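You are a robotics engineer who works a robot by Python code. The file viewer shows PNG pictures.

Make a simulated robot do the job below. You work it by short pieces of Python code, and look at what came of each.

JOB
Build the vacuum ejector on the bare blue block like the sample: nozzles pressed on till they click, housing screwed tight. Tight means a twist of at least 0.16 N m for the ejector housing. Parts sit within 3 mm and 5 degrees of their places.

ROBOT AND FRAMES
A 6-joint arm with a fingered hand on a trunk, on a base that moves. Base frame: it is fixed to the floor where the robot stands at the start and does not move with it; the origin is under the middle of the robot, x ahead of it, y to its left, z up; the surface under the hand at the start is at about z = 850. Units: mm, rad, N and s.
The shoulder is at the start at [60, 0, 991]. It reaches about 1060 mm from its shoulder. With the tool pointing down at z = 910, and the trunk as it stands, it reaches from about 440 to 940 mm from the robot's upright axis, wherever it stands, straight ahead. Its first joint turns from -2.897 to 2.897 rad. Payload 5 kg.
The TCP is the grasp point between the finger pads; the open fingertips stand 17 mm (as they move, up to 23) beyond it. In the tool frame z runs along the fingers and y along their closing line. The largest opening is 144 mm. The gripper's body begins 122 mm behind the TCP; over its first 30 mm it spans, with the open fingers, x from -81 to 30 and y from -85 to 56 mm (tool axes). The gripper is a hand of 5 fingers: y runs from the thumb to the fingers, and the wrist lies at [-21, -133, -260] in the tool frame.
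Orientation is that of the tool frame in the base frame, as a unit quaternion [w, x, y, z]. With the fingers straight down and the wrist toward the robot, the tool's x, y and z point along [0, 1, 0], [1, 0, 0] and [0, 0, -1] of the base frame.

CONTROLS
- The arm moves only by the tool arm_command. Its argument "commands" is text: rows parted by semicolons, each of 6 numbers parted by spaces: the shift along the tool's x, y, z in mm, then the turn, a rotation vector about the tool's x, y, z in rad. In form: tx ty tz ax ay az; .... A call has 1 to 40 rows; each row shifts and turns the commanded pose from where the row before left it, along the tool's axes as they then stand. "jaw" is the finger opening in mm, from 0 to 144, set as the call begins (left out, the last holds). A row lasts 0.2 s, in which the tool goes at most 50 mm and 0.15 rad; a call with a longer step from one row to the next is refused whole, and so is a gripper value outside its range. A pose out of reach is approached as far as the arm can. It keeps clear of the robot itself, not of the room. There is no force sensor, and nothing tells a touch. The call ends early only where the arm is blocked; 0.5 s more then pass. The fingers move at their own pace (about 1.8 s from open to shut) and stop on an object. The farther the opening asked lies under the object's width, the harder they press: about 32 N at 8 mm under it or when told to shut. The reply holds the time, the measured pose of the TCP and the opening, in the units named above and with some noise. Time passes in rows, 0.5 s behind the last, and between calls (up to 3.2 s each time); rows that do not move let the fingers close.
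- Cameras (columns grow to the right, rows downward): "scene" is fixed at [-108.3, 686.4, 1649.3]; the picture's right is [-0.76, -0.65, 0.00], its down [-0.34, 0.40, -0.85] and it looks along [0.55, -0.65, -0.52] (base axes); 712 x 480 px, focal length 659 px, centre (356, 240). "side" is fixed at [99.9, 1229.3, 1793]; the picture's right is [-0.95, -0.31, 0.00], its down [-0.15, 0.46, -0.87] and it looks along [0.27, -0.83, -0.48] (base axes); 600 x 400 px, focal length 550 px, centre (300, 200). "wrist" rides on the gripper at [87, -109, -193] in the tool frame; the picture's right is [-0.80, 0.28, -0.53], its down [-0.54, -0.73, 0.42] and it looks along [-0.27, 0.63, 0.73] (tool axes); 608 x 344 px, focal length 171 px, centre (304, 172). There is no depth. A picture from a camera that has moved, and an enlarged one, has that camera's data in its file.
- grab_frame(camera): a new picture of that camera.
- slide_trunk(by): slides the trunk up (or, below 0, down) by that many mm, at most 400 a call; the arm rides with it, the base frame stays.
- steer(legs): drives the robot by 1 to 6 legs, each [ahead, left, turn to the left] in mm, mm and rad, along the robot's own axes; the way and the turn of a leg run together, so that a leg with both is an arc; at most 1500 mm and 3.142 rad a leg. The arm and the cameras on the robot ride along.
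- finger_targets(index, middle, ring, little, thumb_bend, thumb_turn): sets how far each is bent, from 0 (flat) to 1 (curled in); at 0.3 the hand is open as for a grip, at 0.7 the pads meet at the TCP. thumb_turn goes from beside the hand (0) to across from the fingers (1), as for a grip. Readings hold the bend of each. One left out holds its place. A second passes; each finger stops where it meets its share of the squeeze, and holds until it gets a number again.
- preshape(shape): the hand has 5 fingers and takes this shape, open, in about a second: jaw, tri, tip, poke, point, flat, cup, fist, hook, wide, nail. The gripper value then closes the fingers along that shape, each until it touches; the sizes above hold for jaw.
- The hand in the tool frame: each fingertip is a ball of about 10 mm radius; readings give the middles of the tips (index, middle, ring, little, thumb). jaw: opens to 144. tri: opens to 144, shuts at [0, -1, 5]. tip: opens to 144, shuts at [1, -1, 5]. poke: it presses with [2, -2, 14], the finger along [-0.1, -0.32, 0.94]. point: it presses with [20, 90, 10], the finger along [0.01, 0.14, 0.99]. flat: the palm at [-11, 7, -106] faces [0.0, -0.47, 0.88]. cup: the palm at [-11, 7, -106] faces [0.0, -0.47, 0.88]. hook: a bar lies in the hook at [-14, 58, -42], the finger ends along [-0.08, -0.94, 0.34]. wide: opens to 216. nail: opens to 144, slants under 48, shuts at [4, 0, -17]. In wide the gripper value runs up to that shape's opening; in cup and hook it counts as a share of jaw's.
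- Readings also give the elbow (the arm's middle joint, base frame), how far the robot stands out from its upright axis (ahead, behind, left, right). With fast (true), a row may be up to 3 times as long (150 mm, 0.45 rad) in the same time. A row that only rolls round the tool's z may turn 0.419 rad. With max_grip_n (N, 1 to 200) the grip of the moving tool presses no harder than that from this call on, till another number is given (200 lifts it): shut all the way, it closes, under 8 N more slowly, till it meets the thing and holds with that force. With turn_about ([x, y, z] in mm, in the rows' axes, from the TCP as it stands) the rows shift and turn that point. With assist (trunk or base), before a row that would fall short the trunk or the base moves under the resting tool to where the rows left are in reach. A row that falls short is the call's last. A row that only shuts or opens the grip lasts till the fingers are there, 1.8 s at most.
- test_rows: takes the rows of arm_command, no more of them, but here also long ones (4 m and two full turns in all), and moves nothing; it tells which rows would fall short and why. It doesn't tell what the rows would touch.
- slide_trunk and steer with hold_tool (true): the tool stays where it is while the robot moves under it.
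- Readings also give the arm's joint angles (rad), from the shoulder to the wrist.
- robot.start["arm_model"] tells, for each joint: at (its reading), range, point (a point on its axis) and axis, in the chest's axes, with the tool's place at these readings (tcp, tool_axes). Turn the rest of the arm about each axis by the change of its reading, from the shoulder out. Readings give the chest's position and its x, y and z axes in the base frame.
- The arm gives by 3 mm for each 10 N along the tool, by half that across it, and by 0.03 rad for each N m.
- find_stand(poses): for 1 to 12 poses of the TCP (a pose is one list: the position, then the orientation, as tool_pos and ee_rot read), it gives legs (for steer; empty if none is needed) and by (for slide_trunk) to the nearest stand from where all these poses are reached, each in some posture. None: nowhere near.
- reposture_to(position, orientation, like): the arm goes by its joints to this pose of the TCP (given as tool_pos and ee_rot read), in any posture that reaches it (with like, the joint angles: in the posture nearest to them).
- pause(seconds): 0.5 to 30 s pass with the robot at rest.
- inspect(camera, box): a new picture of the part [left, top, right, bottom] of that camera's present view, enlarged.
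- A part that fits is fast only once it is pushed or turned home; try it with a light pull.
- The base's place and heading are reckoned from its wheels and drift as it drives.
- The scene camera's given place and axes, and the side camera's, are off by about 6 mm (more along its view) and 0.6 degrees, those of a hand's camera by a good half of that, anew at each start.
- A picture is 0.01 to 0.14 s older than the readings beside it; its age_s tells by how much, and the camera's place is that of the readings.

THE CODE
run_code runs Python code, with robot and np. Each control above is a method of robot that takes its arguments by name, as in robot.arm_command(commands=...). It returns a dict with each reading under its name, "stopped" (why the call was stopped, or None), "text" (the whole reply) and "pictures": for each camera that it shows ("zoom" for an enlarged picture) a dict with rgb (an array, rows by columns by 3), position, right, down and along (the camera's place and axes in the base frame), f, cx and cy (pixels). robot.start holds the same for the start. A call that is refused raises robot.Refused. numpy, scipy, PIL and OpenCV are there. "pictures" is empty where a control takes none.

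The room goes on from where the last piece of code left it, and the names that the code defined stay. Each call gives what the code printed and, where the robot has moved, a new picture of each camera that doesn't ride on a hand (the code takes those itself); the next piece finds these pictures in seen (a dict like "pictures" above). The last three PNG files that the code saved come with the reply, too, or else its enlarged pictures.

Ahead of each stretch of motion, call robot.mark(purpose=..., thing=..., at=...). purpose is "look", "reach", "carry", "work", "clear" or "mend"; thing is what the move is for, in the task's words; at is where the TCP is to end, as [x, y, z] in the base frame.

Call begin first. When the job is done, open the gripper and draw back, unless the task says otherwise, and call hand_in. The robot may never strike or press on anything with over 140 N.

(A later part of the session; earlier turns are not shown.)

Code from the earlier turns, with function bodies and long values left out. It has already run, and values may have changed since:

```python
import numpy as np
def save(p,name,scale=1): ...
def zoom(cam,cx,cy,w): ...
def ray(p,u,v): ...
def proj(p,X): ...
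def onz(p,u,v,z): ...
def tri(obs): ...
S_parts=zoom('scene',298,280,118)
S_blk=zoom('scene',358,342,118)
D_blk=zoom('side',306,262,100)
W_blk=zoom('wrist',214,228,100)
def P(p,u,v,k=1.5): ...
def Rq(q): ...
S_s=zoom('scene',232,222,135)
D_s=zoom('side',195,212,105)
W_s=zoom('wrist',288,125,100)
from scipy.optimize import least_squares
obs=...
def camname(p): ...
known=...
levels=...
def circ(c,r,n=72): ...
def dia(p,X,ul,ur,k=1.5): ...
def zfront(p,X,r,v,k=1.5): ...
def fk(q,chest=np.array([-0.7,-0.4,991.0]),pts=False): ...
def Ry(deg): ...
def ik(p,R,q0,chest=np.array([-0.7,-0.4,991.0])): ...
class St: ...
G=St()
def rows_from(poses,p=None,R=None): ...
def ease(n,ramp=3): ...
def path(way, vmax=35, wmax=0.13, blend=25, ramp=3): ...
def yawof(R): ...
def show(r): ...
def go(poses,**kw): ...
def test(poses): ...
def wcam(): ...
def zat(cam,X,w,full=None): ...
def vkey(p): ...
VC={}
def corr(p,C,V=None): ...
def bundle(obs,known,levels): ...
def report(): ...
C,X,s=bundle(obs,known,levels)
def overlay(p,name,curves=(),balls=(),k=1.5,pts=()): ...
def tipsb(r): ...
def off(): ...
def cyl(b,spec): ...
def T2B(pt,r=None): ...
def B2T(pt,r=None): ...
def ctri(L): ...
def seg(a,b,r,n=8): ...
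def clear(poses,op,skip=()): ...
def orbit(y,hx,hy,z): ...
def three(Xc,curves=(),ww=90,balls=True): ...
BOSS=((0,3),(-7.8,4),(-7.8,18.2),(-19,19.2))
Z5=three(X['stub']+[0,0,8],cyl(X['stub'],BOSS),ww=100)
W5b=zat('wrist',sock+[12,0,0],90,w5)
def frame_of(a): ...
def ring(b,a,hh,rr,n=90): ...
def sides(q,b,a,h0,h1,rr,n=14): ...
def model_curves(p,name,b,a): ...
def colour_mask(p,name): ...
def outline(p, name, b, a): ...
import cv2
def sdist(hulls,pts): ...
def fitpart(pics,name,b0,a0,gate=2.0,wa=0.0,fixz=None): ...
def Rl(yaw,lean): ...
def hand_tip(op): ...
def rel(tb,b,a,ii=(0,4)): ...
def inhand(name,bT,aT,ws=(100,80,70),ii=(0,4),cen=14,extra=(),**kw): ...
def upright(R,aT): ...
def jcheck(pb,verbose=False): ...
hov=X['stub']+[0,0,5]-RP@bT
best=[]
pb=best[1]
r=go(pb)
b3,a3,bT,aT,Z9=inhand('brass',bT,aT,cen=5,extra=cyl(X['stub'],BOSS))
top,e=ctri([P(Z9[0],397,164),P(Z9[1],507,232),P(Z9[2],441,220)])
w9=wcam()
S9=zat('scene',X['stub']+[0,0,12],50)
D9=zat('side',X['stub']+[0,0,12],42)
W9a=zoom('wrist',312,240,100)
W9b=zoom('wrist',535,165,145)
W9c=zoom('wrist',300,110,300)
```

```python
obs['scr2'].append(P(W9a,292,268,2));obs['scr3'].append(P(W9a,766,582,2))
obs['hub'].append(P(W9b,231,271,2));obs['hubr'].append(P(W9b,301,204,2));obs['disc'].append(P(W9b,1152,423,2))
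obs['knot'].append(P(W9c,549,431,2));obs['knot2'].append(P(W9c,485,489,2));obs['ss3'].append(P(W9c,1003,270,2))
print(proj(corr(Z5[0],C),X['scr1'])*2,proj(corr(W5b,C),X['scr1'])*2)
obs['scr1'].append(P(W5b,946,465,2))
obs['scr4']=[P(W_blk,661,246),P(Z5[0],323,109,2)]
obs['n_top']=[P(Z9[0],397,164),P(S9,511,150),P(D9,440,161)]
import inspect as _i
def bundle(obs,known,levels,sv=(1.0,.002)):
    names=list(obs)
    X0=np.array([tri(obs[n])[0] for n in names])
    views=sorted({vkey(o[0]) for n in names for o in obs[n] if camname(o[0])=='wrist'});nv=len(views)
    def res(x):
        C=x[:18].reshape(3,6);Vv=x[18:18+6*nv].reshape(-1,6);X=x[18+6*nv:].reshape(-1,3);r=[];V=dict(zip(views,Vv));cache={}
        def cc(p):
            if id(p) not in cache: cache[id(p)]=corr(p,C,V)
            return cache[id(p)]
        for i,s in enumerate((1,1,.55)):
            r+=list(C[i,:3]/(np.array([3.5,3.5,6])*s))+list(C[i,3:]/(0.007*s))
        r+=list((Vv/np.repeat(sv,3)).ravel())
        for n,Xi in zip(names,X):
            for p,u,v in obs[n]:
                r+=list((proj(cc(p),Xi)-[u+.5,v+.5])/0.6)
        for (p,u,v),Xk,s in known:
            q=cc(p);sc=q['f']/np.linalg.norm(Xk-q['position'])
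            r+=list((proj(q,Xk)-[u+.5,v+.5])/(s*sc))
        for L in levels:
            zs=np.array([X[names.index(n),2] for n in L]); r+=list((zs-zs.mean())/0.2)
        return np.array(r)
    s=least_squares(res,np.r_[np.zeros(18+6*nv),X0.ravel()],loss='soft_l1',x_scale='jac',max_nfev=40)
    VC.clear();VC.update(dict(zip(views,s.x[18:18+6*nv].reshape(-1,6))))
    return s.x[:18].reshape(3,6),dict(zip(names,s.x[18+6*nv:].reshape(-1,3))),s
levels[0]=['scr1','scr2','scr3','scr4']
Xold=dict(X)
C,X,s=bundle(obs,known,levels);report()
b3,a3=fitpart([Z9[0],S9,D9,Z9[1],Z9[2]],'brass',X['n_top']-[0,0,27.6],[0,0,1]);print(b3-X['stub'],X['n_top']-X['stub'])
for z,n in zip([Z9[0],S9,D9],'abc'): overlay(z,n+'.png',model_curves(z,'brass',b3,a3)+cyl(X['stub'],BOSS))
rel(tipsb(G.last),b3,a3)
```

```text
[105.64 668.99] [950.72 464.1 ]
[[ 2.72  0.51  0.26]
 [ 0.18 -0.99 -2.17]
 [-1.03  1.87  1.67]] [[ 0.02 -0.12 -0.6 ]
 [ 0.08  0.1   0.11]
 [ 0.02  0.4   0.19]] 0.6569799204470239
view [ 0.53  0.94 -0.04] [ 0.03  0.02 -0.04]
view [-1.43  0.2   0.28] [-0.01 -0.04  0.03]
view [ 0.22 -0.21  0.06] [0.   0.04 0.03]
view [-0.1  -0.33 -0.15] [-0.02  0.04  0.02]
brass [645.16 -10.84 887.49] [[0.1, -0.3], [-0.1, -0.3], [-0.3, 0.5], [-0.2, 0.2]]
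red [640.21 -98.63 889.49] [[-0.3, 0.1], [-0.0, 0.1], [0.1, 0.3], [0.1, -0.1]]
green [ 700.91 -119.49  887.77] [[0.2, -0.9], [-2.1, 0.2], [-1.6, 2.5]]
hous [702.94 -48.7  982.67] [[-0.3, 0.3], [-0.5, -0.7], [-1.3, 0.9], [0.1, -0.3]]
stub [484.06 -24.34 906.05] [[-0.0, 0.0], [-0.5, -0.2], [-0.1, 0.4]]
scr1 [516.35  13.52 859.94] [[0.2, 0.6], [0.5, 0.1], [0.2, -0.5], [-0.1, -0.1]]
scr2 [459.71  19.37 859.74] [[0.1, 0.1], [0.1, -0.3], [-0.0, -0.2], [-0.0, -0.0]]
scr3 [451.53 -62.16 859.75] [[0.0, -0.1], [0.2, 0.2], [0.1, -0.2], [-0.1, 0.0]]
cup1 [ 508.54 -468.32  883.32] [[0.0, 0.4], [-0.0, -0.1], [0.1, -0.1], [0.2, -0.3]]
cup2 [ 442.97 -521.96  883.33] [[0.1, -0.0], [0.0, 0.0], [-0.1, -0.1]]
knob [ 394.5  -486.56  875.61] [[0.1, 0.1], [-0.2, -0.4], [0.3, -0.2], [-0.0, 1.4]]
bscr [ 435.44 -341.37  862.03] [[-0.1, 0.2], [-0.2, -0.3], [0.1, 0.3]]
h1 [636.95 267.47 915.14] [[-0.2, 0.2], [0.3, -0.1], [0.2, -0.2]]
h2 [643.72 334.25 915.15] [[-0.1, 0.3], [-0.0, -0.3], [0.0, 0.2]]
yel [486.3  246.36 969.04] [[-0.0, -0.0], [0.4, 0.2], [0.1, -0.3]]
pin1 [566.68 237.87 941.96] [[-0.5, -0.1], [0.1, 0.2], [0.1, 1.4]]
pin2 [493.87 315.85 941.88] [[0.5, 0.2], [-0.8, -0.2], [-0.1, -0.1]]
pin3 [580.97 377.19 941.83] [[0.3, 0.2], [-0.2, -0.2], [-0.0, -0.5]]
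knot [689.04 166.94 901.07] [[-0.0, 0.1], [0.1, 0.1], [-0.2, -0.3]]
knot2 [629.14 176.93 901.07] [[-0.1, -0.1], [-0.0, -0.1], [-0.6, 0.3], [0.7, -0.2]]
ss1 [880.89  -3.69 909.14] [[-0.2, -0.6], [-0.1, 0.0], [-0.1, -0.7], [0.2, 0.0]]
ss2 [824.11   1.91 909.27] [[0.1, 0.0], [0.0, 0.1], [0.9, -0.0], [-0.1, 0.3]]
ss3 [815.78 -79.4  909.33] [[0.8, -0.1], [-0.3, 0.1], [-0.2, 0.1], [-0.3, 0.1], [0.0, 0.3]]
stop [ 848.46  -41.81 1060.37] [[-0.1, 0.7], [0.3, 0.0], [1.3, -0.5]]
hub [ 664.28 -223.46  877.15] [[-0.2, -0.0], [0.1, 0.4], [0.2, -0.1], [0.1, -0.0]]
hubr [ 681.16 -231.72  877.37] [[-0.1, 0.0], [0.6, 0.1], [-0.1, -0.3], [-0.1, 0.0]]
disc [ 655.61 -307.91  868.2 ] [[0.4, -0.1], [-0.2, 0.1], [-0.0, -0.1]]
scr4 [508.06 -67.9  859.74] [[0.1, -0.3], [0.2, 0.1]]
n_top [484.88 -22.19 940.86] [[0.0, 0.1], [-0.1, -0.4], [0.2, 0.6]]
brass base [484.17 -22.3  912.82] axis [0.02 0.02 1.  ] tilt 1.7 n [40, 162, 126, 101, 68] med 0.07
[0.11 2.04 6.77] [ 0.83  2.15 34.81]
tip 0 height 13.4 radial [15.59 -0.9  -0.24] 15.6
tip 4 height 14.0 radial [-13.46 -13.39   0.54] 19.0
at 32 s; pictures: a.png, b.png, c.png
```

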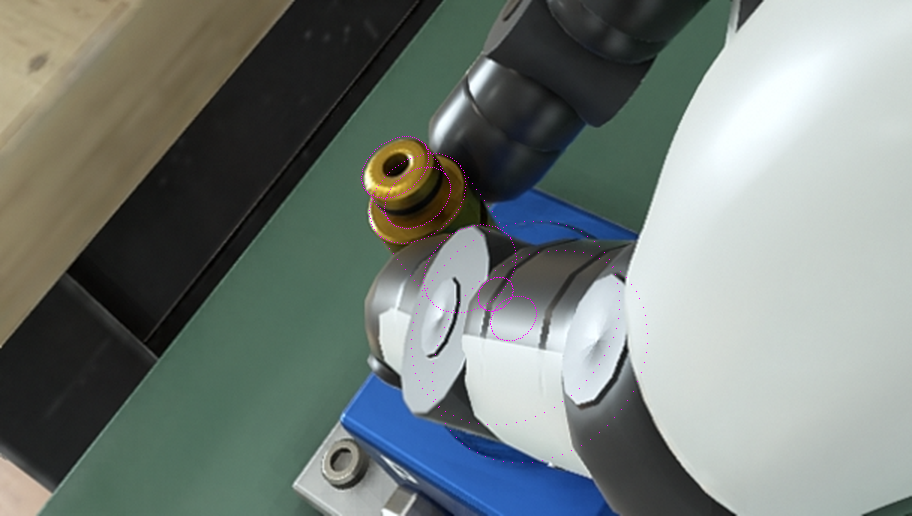

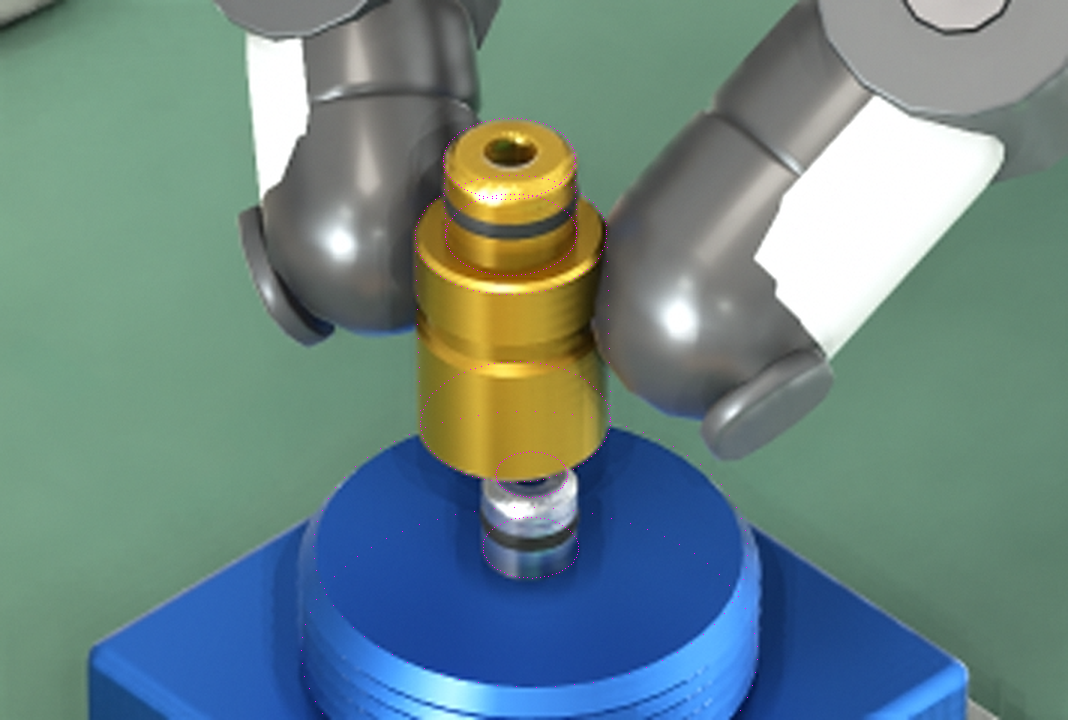

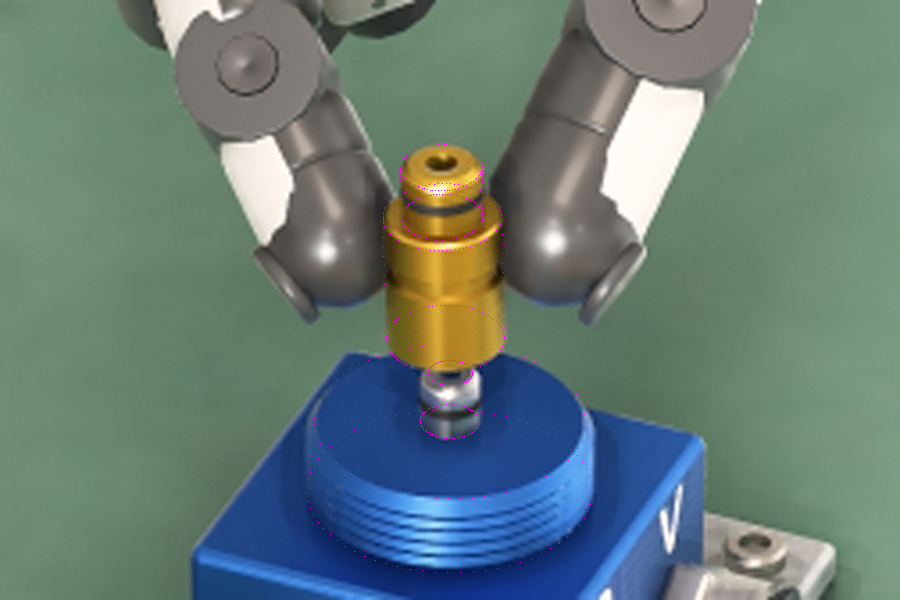

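```python
d=X['stub']+[0,0,1.5]-b3;d[0]-=0.15
r=go(path([(G.p+d,G.R)],vmax=3,ramp=1));print(r['fingertips'])
def look2(name,b,a,ref,ws=(50,42),extra=(),cen=10,**kw):
    Z=[zat('scene',b+a*cen,ws[0]),zat('side',b+a*cen,ws[1]),zat('scene',b+a*cen,118),zat('side',b+a*cen,100)]
    b,a=fitpart(Z,name,b,a,**kw)
    for z,n in zip(Z[:2],'bc'): overlay(z,n+'.png',model_curves(z,name,b,a)+list(extra))
    print('base - ref',b-ref);return b,a,Z
b4,a4,Z10=look2('brass',b3+d,a3,X['stub'],extra=cyl(X['stub'],BOSS))
W10=zoom('wrist',312,225,110);overlay(W10,'a.png',model_curves(W10,'brass',b4,a4),k=2,pts=[X['scr2'],X['scr3'],b4+a4*28])
```

```text
t 32.7 stopped None pos [485.2, -34.2, 922.7] cmd [486.51 -34.   922.78] yaw 15.0 roterr [ 0.16  0.17 -0.04] w 5.6
[[1.4, 16.0, 7.9], [-11.6, -4.3, -76.8], [-35.4, -8.6, -87.3], [-51.7, -10.6, -94.9], [-0.5, -15.3, 3.7]]
brass base [482.94 -23.26 908.03] axis [0.02 0.03 1.  ] tilt 2.1 n [160, 125, 69, 49] med 0.08
base - ref [-1.11  1.08  1.98]
at 33 s; pictures: scene, side, b.png, c.png, a.png
```

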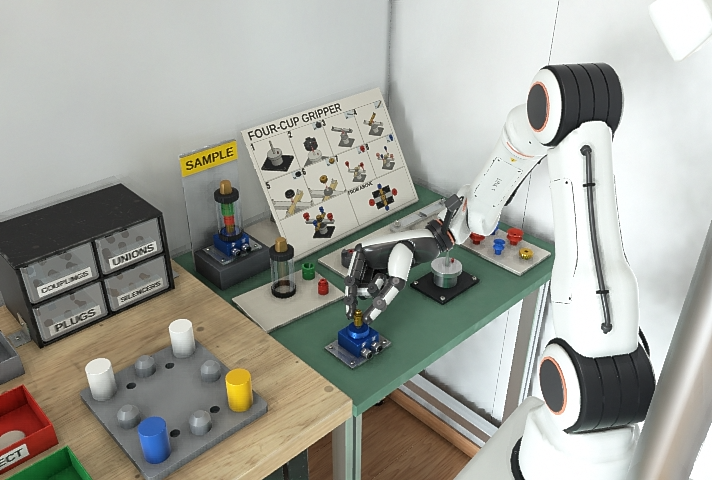

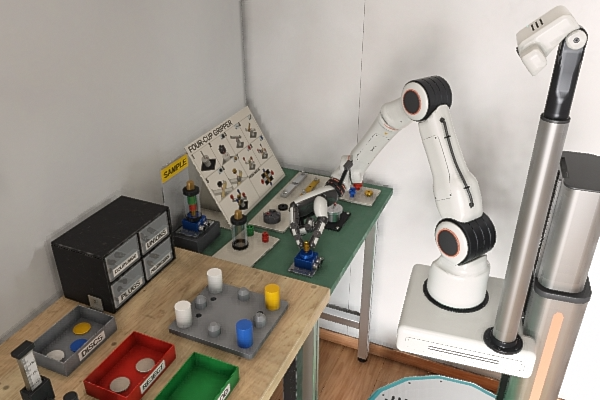

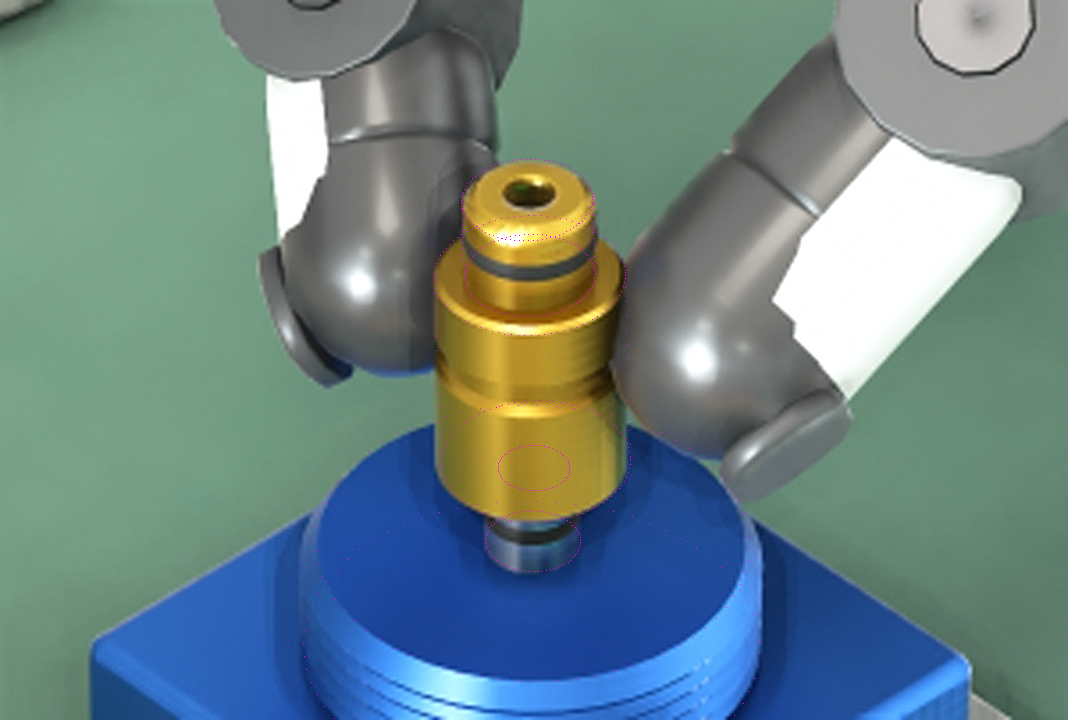

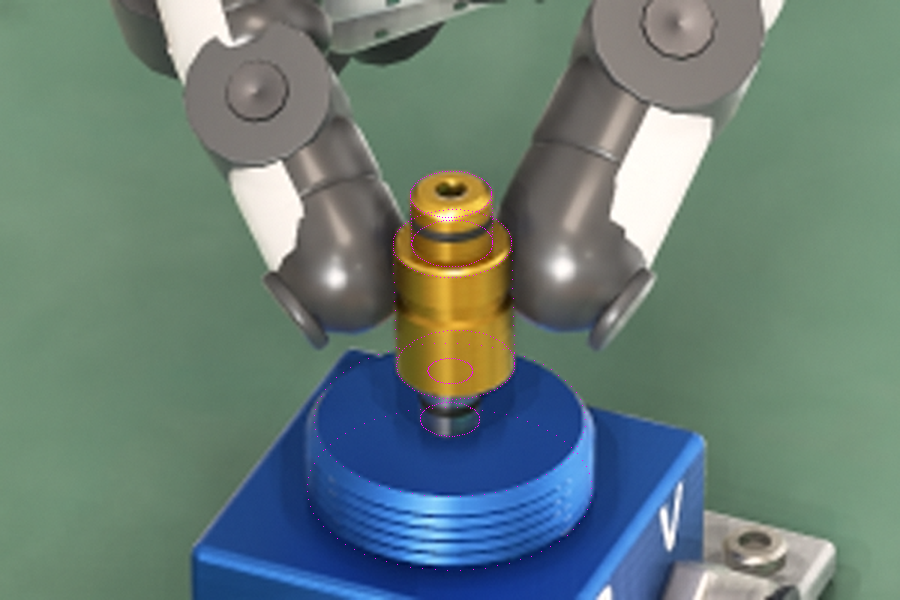

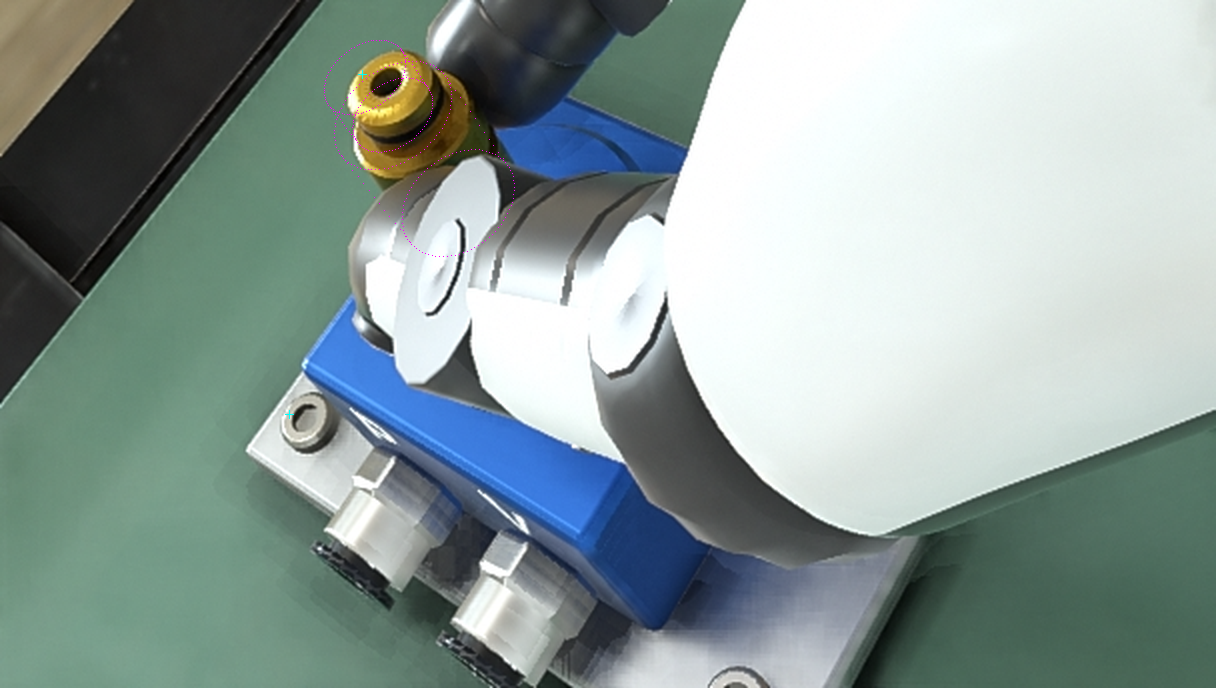

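```python
p1=G.p+[0.8,-0.8,-1.0]
robot.mark(purpose='carry',thing='brass nozzle',at=(p1+[0,0,-4.2]).tolist())
r=go([(p1,G.R),(p1+[0,0,-1.4],G.R),(p1+[0,0,-2.8],G.R),(p1+[0,0,-4.2],G.R)]);print(r['fingertips'])
b5,a5,Z11=look2('brass',X['stub']+[0,0,-3],a4,X['stub'],extra=cyl(X['stub'],BOSS))
```

```text
t 33.9 stopped None pos [486.5, -37.4, 918.6] cmd [487.31 -34.8  917.58] yaw 15.1 roterr [0.2  0.14 0.04] w 5.6
[[1.4, 16.0, 7.9], [-11.6, -4.3, -76.8], [-35.4, -8.6, -87.3], [-51.7, -10.6, -94.9], [0.8, -14.8, 3.4]]
brass base [484.07 -24.79 905.15] axis [ 0.03 -0.02  1.  ] tilt 2.2 n [161, 122, 69, 52] med 0.08
base - ref [ 0.02 -0.45 -0.9 ]
at 34 s; pictures: scene, side, b.png, c.png
```

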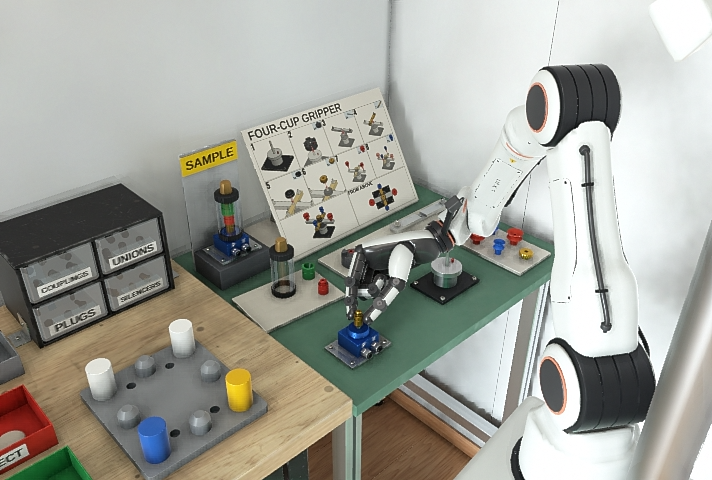

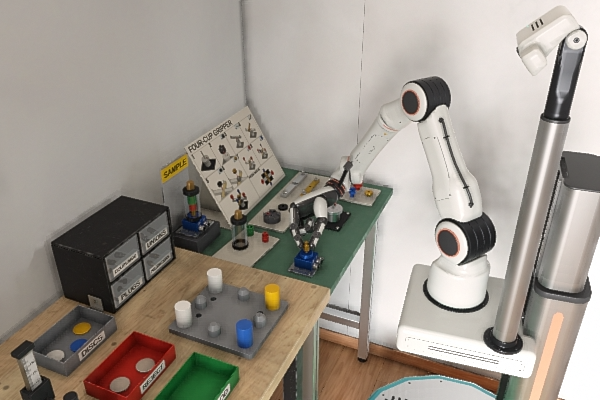

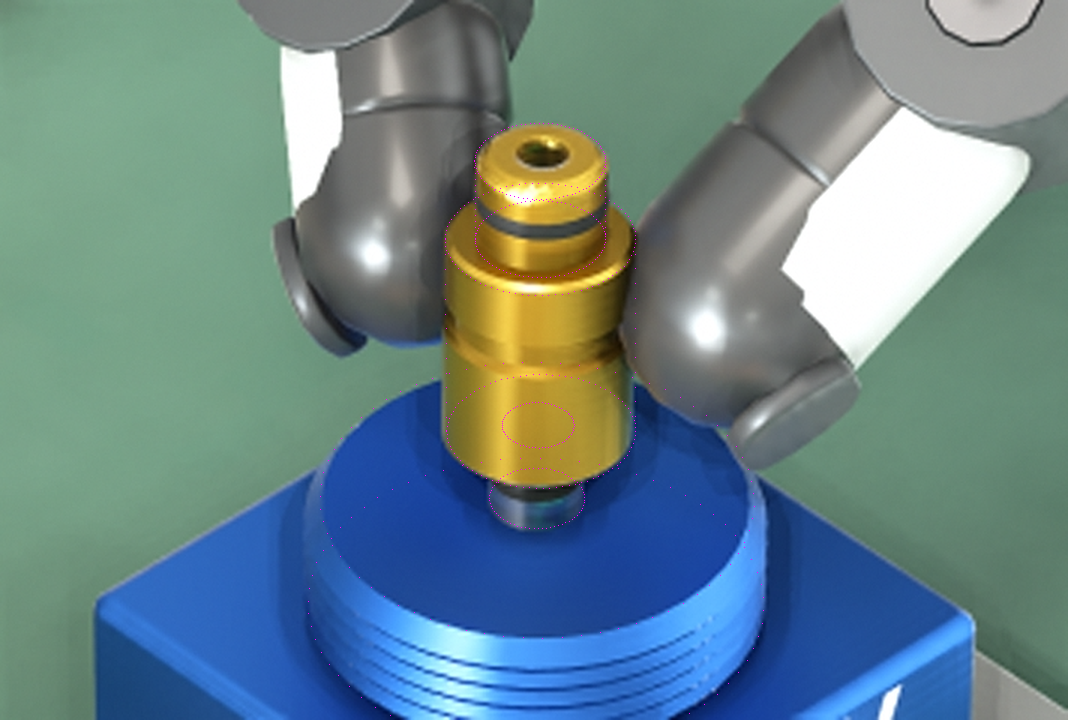

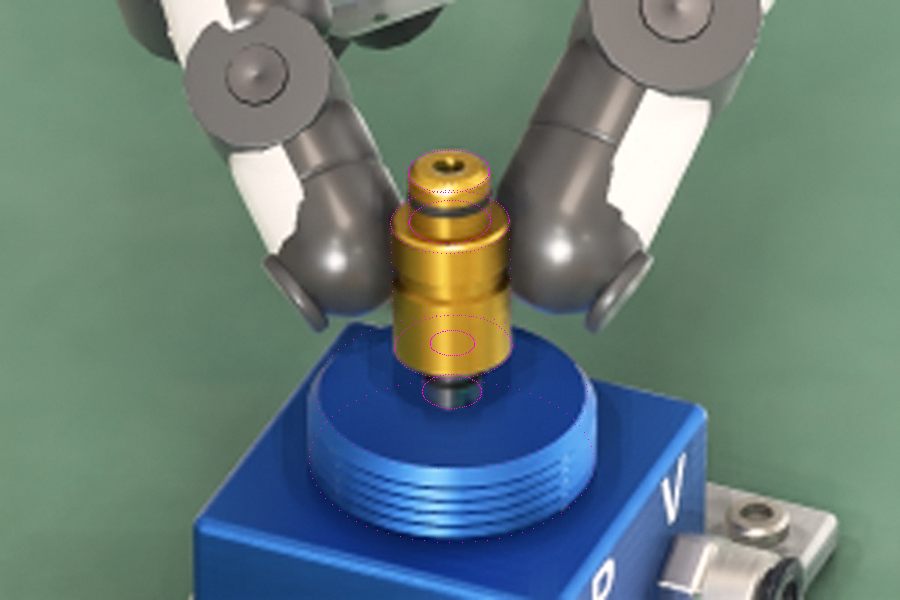

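```python
p1=G.p+[-0.2,0.3,0]
robot.mark(purpose='work',thing='brass nozzle',at=(p1+[0,0,-8]).tolist())
r=go([(p1,G.R),(p1+[0,0,-1],G.R),(p1+[0,0.2,-2.2],G.R),(p1+[0,0.4,-3.5],G.R)],jaw=0,max_grip_n=16);print(r['fingertips'])
b5,a5,Z11=look2('brass',X['stub']+[0,0,-3],a4,X['stub'],extra=cyl(X['stub'],BOSS),gate=3)
```

```text
t 35.2 stopped None pos [487.8, -35.9, 914.8] cmd [487.11 -34.1  914.08] yaw 14.9 roterr [ 0.27  0.15 -0.15] w 5.6
[[0.6, 14.1, 6.0], [-12.1, -3.0, -82.7], [-34.8, -6.4, -93.6], [-53.1, -8.7, -99.9], [1.7, -13.9, 3.7]]
brass base [484.46 -24.76 903.35] axis [0.05 0.02 1.  ] tilt 3.3 n [145, 110, 63, 43] med 0.07
base - ref [ 0.4  -0.42 -2.7 ]
at 35 s; pictures: scene, side, b.png, c.png
```

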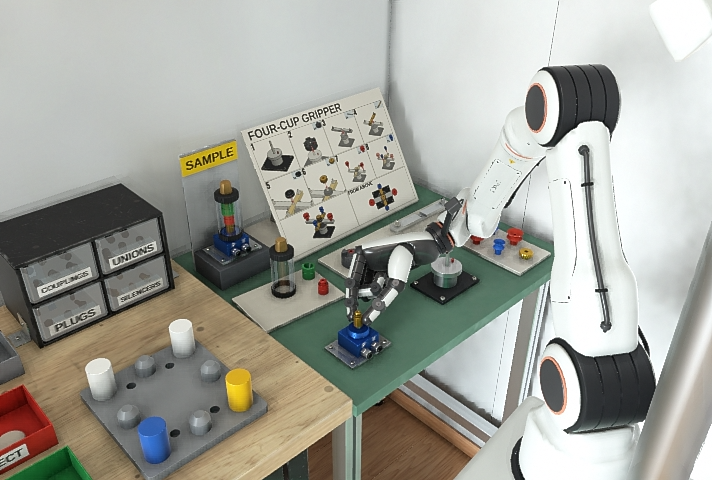

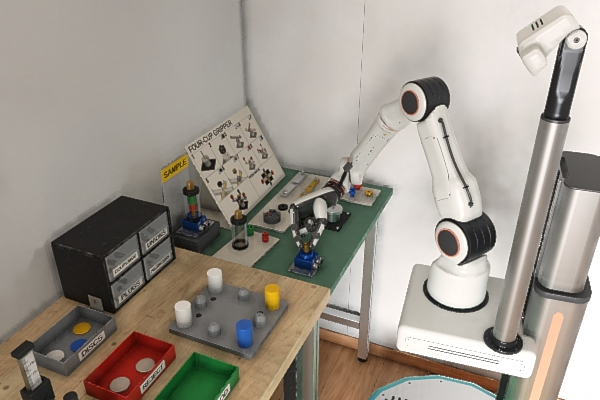

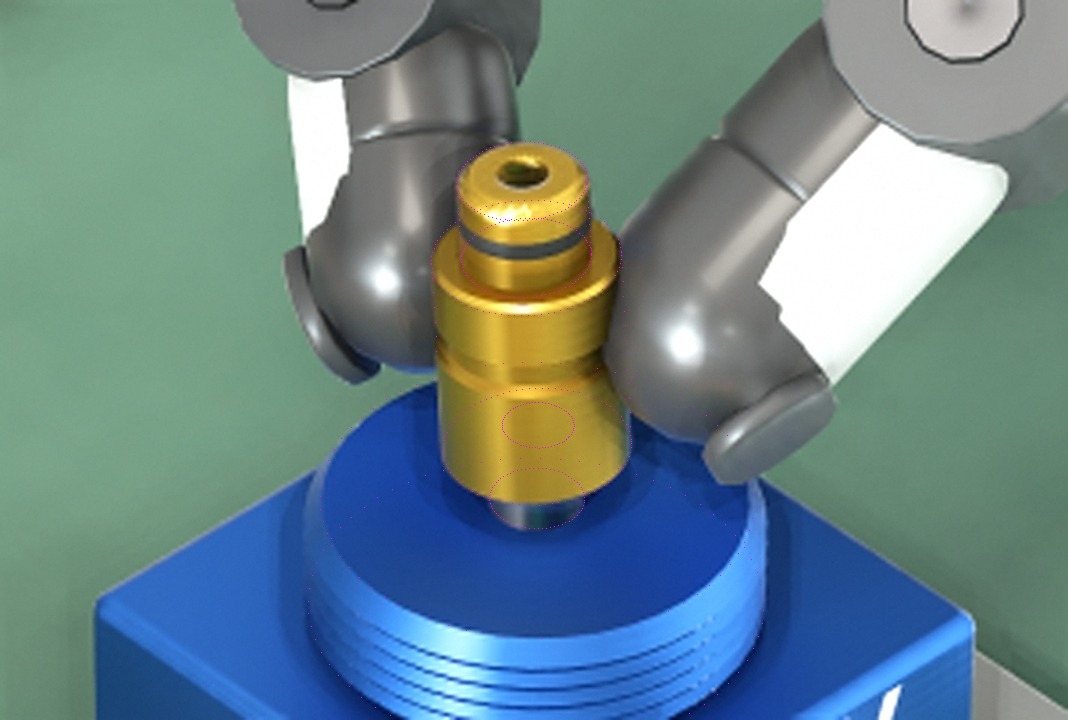

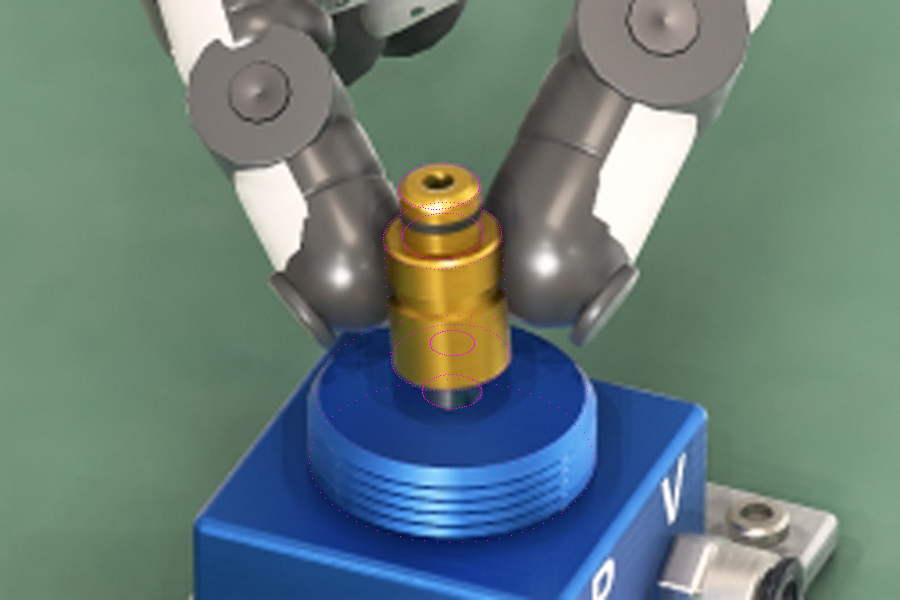

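```python
p1=G.p.copy()
r=go([(p1+[-0.5,0.1,-1],G.R),(p1+[-0.9,0.3,-2.3],G.R),(p1+[-1.1,0.5,-3.6],G.R),(p1+[-1.2,0.7,-5.0],G.R)]);print(r['fingertips'])
b5,a5,Z11=look2('brass',X['stub']+[0,0,-6],a4,X['stub'],extra=cyl(X['stub'],BOSS),gate=3)
rel(tipsb(r)+[-1,2,0],b5,a5)
```

```text
t 36.5 stopped None pos [485.9, -36.4, 913.0] cmd [485.91 -33.4  909.08] yaw 14.9 roterr [ 0.27  0.15 -0.15] w 6.7
[[0.6, 14.1, 6.0], [-12.1, -3.0, -82.7], [-34.8, -6.4, -93.6], [-53.1, -8.7, -99.9], [2.0, -13.5, 4.1]]
brass base [484.3  -24.65 900.75] axis [0.04 0.   1.  ] tilt 2.4 n [140, 107, 59, 40] med 0.09
base - ref [ 0.25 -0.31 -5.31]
tip 0 height 9.7 radial [12.39 -1.03 -0.52] 12.4
tip 4 height 11.3 radial [-14.1   -8.89   0.63] 16.7
at 36 s; pictures: scene, side, b.png, c.png
```

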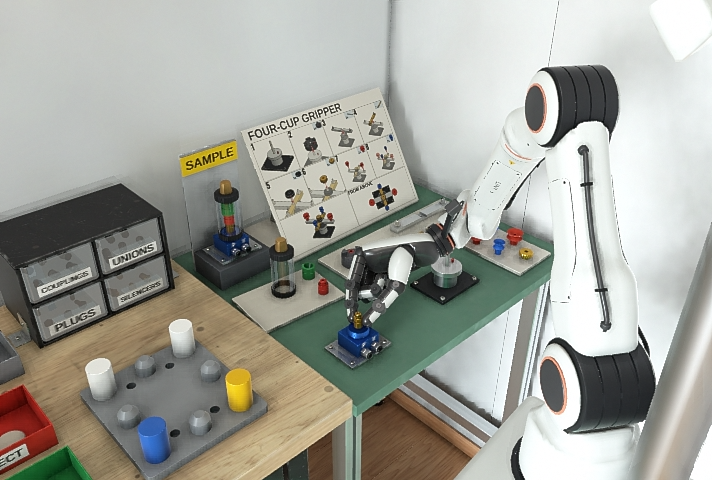

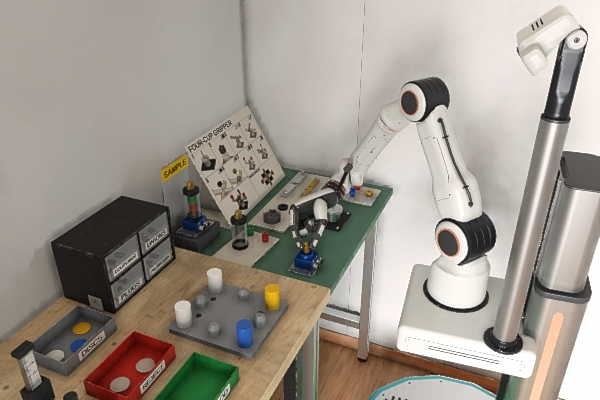

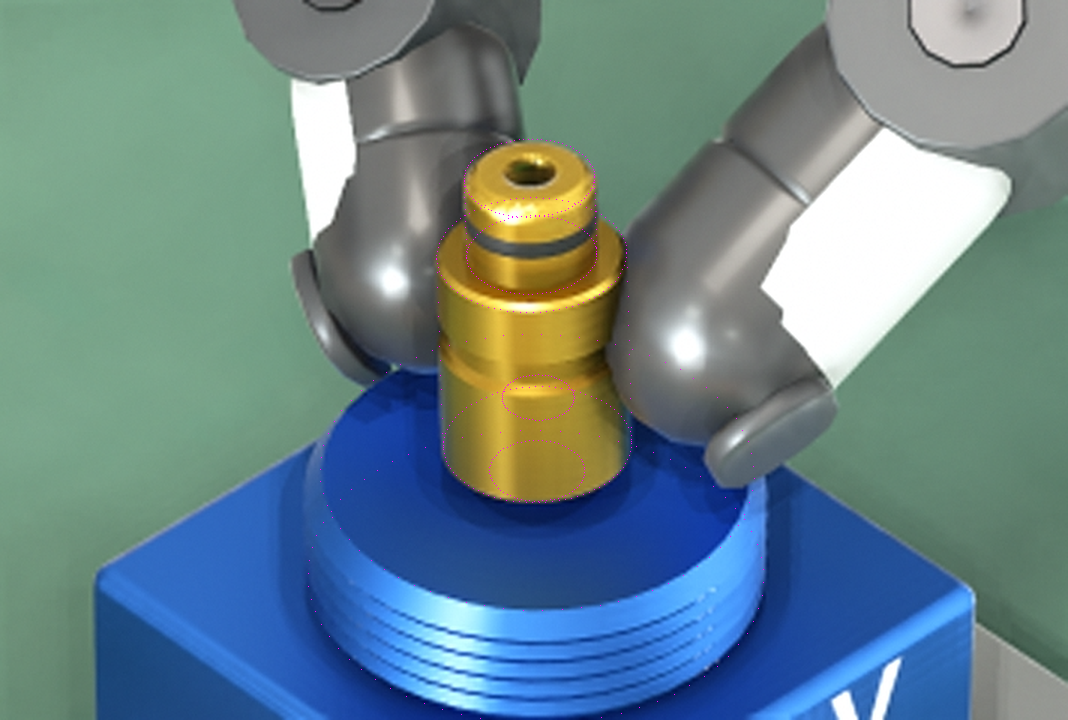

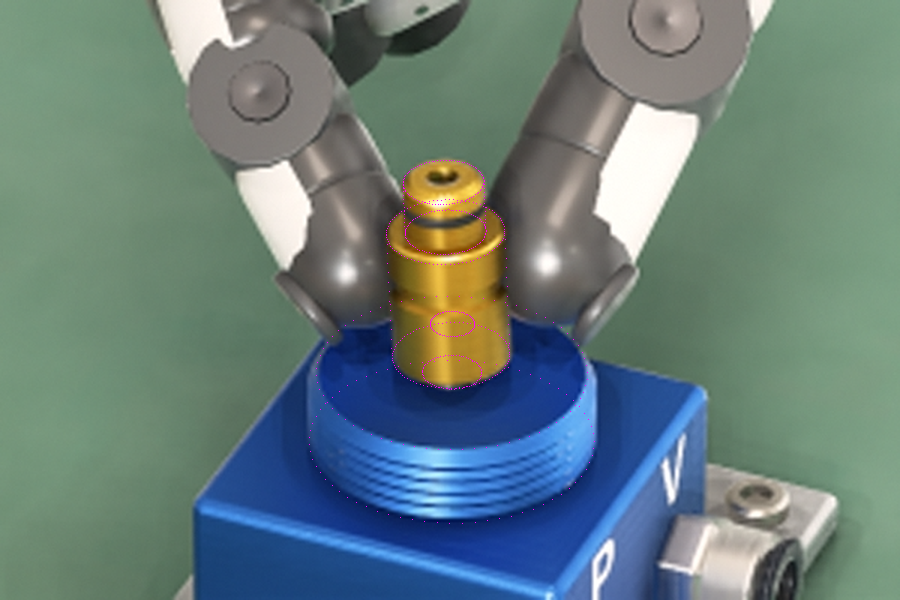

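```python
p1=G.p.copy()
r=go([(p1+[-0.3,0.2,-1],G.R),(p1+[-0.5,0.4,-2.3],G.R),(p1+[-0.7,0.7,-3.6],G.R),(p1+[-0.8,1.0,-5.0],G.R)],jaw=0,max_grip_n=22);print(r['fingertips'])
b5,a5,Z11=look2('brass',X['stub']+[0,0,-7],a4,X['stub'],extra=cyl(X['stub'],BOSS),gate=3)
rel(tipsb(r)+[-1,2,0],b5,a5)
```

```text
t 37.3 stopped None pos [486.5, -37.5, 910.2] cmd [485.11 -32.4  904.08] yaw 14.8 roterr [ 0.49 -0.15 -0.23] w 6.7
[[2.1, 14.2, 6.4], [-12.1, -3.0, -82.7], [-34.8, -6.4, -93.6], [-53.1, -8.7, -99.9], [2.0, -13.5, 4.1]]
brass base [484.63 -24.78 898.87] axis [-0.    0.04  1.  ] tilt 2.0 n [135, 105, 55, 40] med 0.07
base - ref [ 0.57 -0.44 -7.18]
tip 0 height 9.3 radial [12.92 -1.15  0.05] 13.0
tip 4 height 10.6 radial [-13.34 -10.18   0.36] 16.8
at 37 s; pictures: scene, side, b.png, c.png
```

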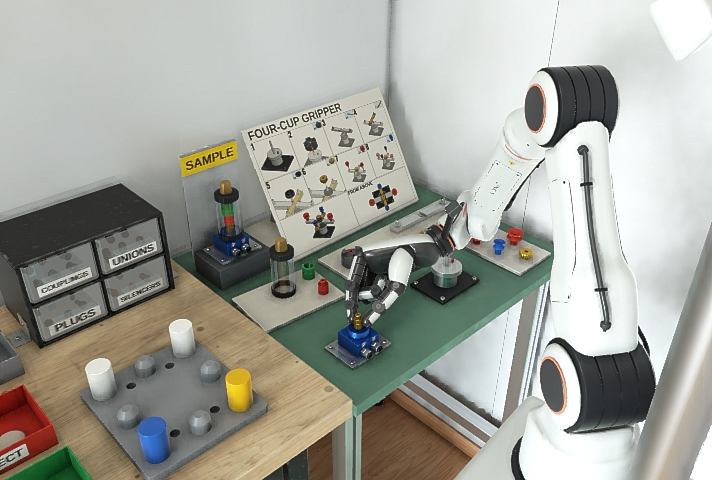

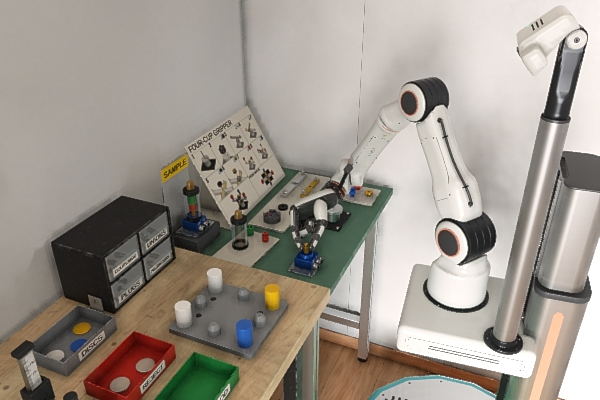

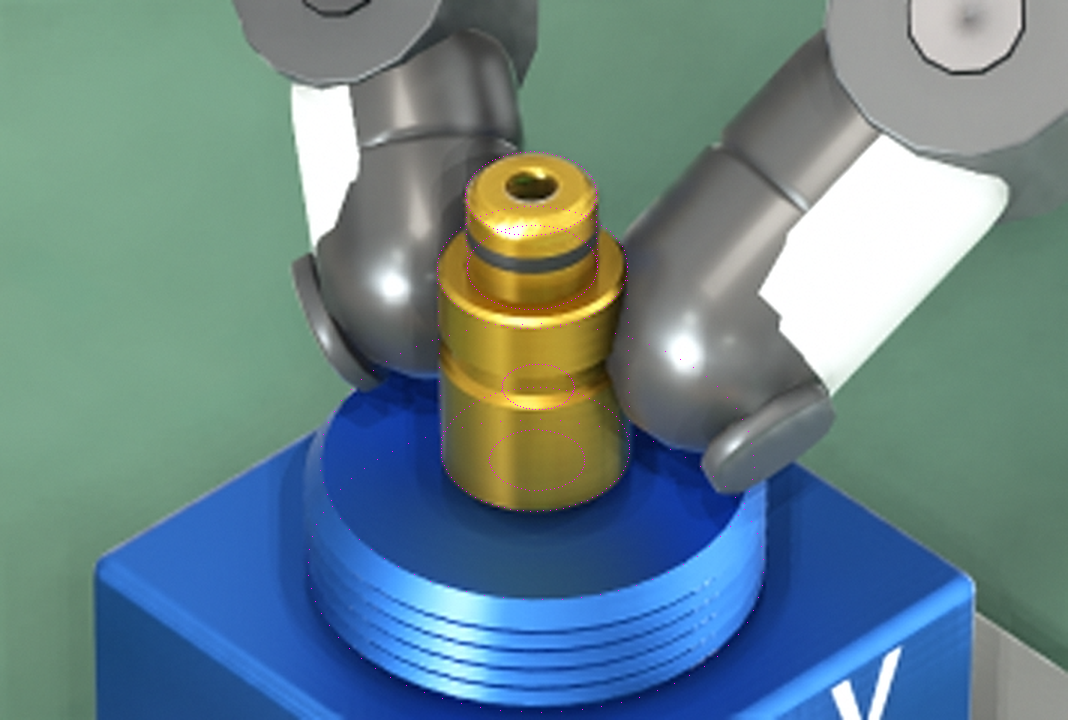

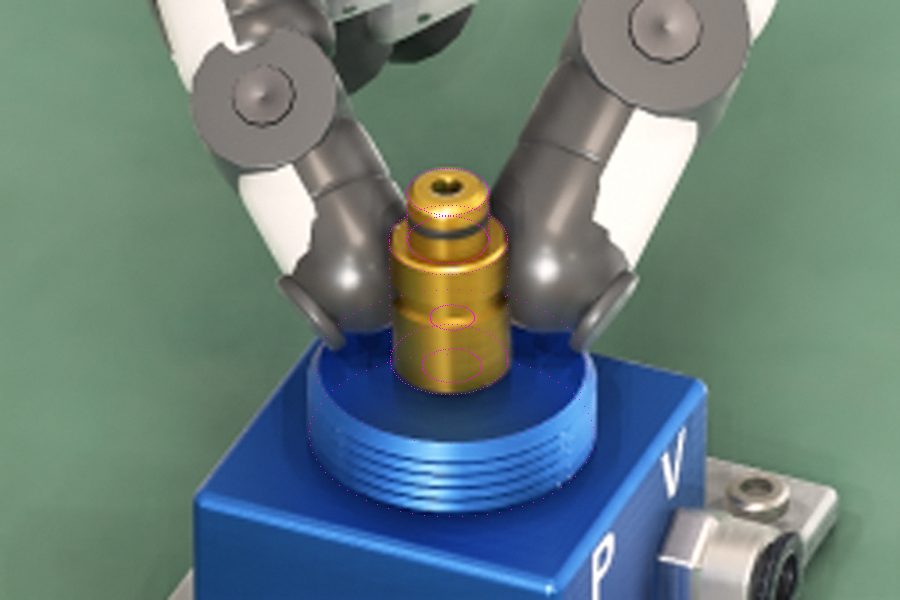

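```python
def zaxis(p,xy,u,v,k=1.5):
    o,d=ray(corr(p,C),(u+.5)/k,(v+.5)/k);t=(np.array(xy)-o[:2])@d[:2]/(d[:2]@d[:2]);Q=o+t*d
    return round(Q[2],2),round(float(np.linalg.norm(Q[:2]-xy)),2)
ax=X['stub'][:2]
print('top now',zaxis(Z11[0],ax,531,184),zaxis(Z11[1],ax,447,185))
print('brass on tray: top',X['brass'][2],'bottom',zfront(S_parts,X['brass'],7.9,665))
print('nozzle bottom',zfront(Z11[0],ax,7.9,512),zfront(Z11[1],ax,7.9,394))
print('stub foot',zfront(S9,ax,4,579),zfront(D9,ax,4,439),'stub top',X['stub'][2])
print('block corner',ctri([P(S_blk,531,396),P(D_blk,496,305),P(W_blk,314,272)]))
sx=X['stop'][:2]
print('sample corner',ctri([P(S_s,497,541),P(D_s,464,401),P(W_s,357,277)]))
sx2=np.mean([X['ss1'][:2],X['ss3'][:2]],0);print(sx,sx2,np.mean([X['scr1'][:2],X['scr3'][:2]],0),ax)
print('sample brass',zfront(S_s,sx,7.9,445),zfront(D_s,sx,7.9,335),'red',zfront(S_s,sx,10.9,383),zfront(D_s,sx,10.9,290),'green',zfront(S_s,sx,13.9,316),zfront(D_s,sx,13.9,239))
Ss=zat('scene',np.r_[sx,975],70);save(Ss,'a.png',1.5)
```

```text
top now (np.float64(927.36), 0.76) (np.float64(927.2), 0.75)
brass on tray: top 887.4907456036622 bottom 859.8320432823721
nozzle bottom 899.0794064176563 899.0165730994632
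stub foot 898.0963746876545 898.0633129209955 stub top 906.0514159575763
block corner (array([460.64,   4.64, 886.17]), [0.18, 0.22, 0.36])
sample corner (array([824.97, -12.94, 936.96]), [0.33, 0.27, 0.36])
[848.46 -41.81] [848.33 -41.55] [483.94 -24.32] [484.06 -24.34]
sample brass 947.8713652748005 947.9054044904515 red 968.3313952283115 968.0019823475727 green 989.8980293171657 990.2251184726498
at 37 s; pictures: a.png
```

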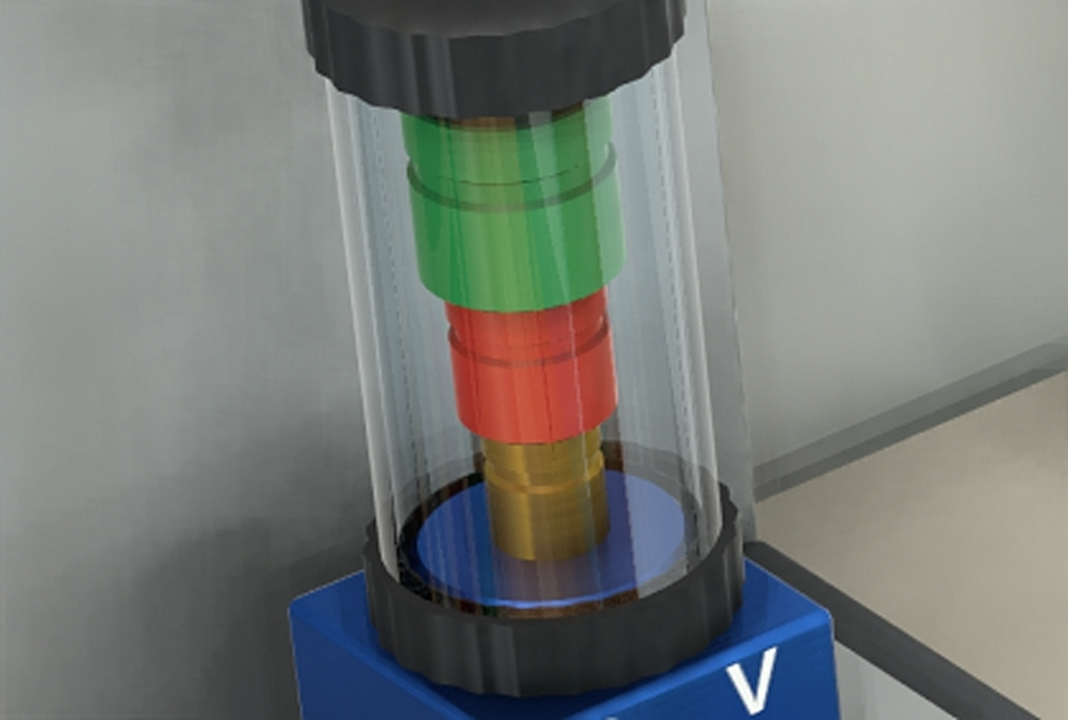

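```python
p1=G.p.copy()
r=go([(p1+[-0.3,0.2,-1.3],G.R),(p1+[-0.5,0.4,-2.6],G.R),(p1+[-0.6,0.6,-4.0],G.R)]);print(r['fingertips'])
b5,a5,Z12=look2('brass',X['stub']+[0,0,-7],a4,X['stub'],extra=cyl(X['stub'],BOSS),gate=3)
def shift(pa,pb_,box):
    # sub-pixel shift of a patch between two pictures with the same view
    A=cv2.cvtColor(np.asarray(pa['rgb']),cv2.COLOR_RGB2GRAY).astype(np.float32);B=cv2.cvtColor(np.asarray(pb_['rgb']),cv2.COLOR_RGB2GRAY).astype(np.float32)
    x0,y0,x1,y1=[int(v/1.5) for v in box];res=cv2.matchTemplate(B,A[y0:y1,x0:x1],cv2.TM_CCOEFF_NORMED);_,m,_,(x,y)=cv2.minMaxLoc(res)
    f=lambda a,b,c:(a-c)/(2*(a-2*b+c))
    dx=x+f(*res[y,x-1:x+2])-x0-(pb_['cx']-pa['cx']);dy=y+f(*res[y-1:y+2,x])-y0-(pb_['cy']-pa['cy'])
    k_=np.linalg.norm(X['stub']-pa['position'])/pa['f'];return round(dx*k_,2),round(dy*k_,2),round(m,2)
print(shift(Z11[0],Z12[0],(465,150,600,290)),shift(Z11[1],Z12[1],(405,165,490,245)))
```

```text
t 38.0 stopped None pos [486.3, -37.3, 909.5] cmd [484.51 -31.8  900.08] yaw 14.8 roterr [ 0.65  0.06 -0.23] w 5.8
[[4.3, 13.1, 6.1], [-12.1, -3.0, -82.7], [-34.8, -6.4, -93.6], [-53.1, -8.7, -99.9], [4.3, -12.8, 3.9]]
brass base [484.6  -24.74 898.57] axis [-0.    0.04  1.  ] tilt 2.2 n [135, 103, 55, 39] med 0.07
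base - ref [ 0.54 -0.4  -7.48]
(np.float64(-0.01), np.float64(0.31), 0.99) (np.float64(-0.0), np.float64(0.36), 0.99)
at 38 s; pictures: scene, side, b.png, c.png
```

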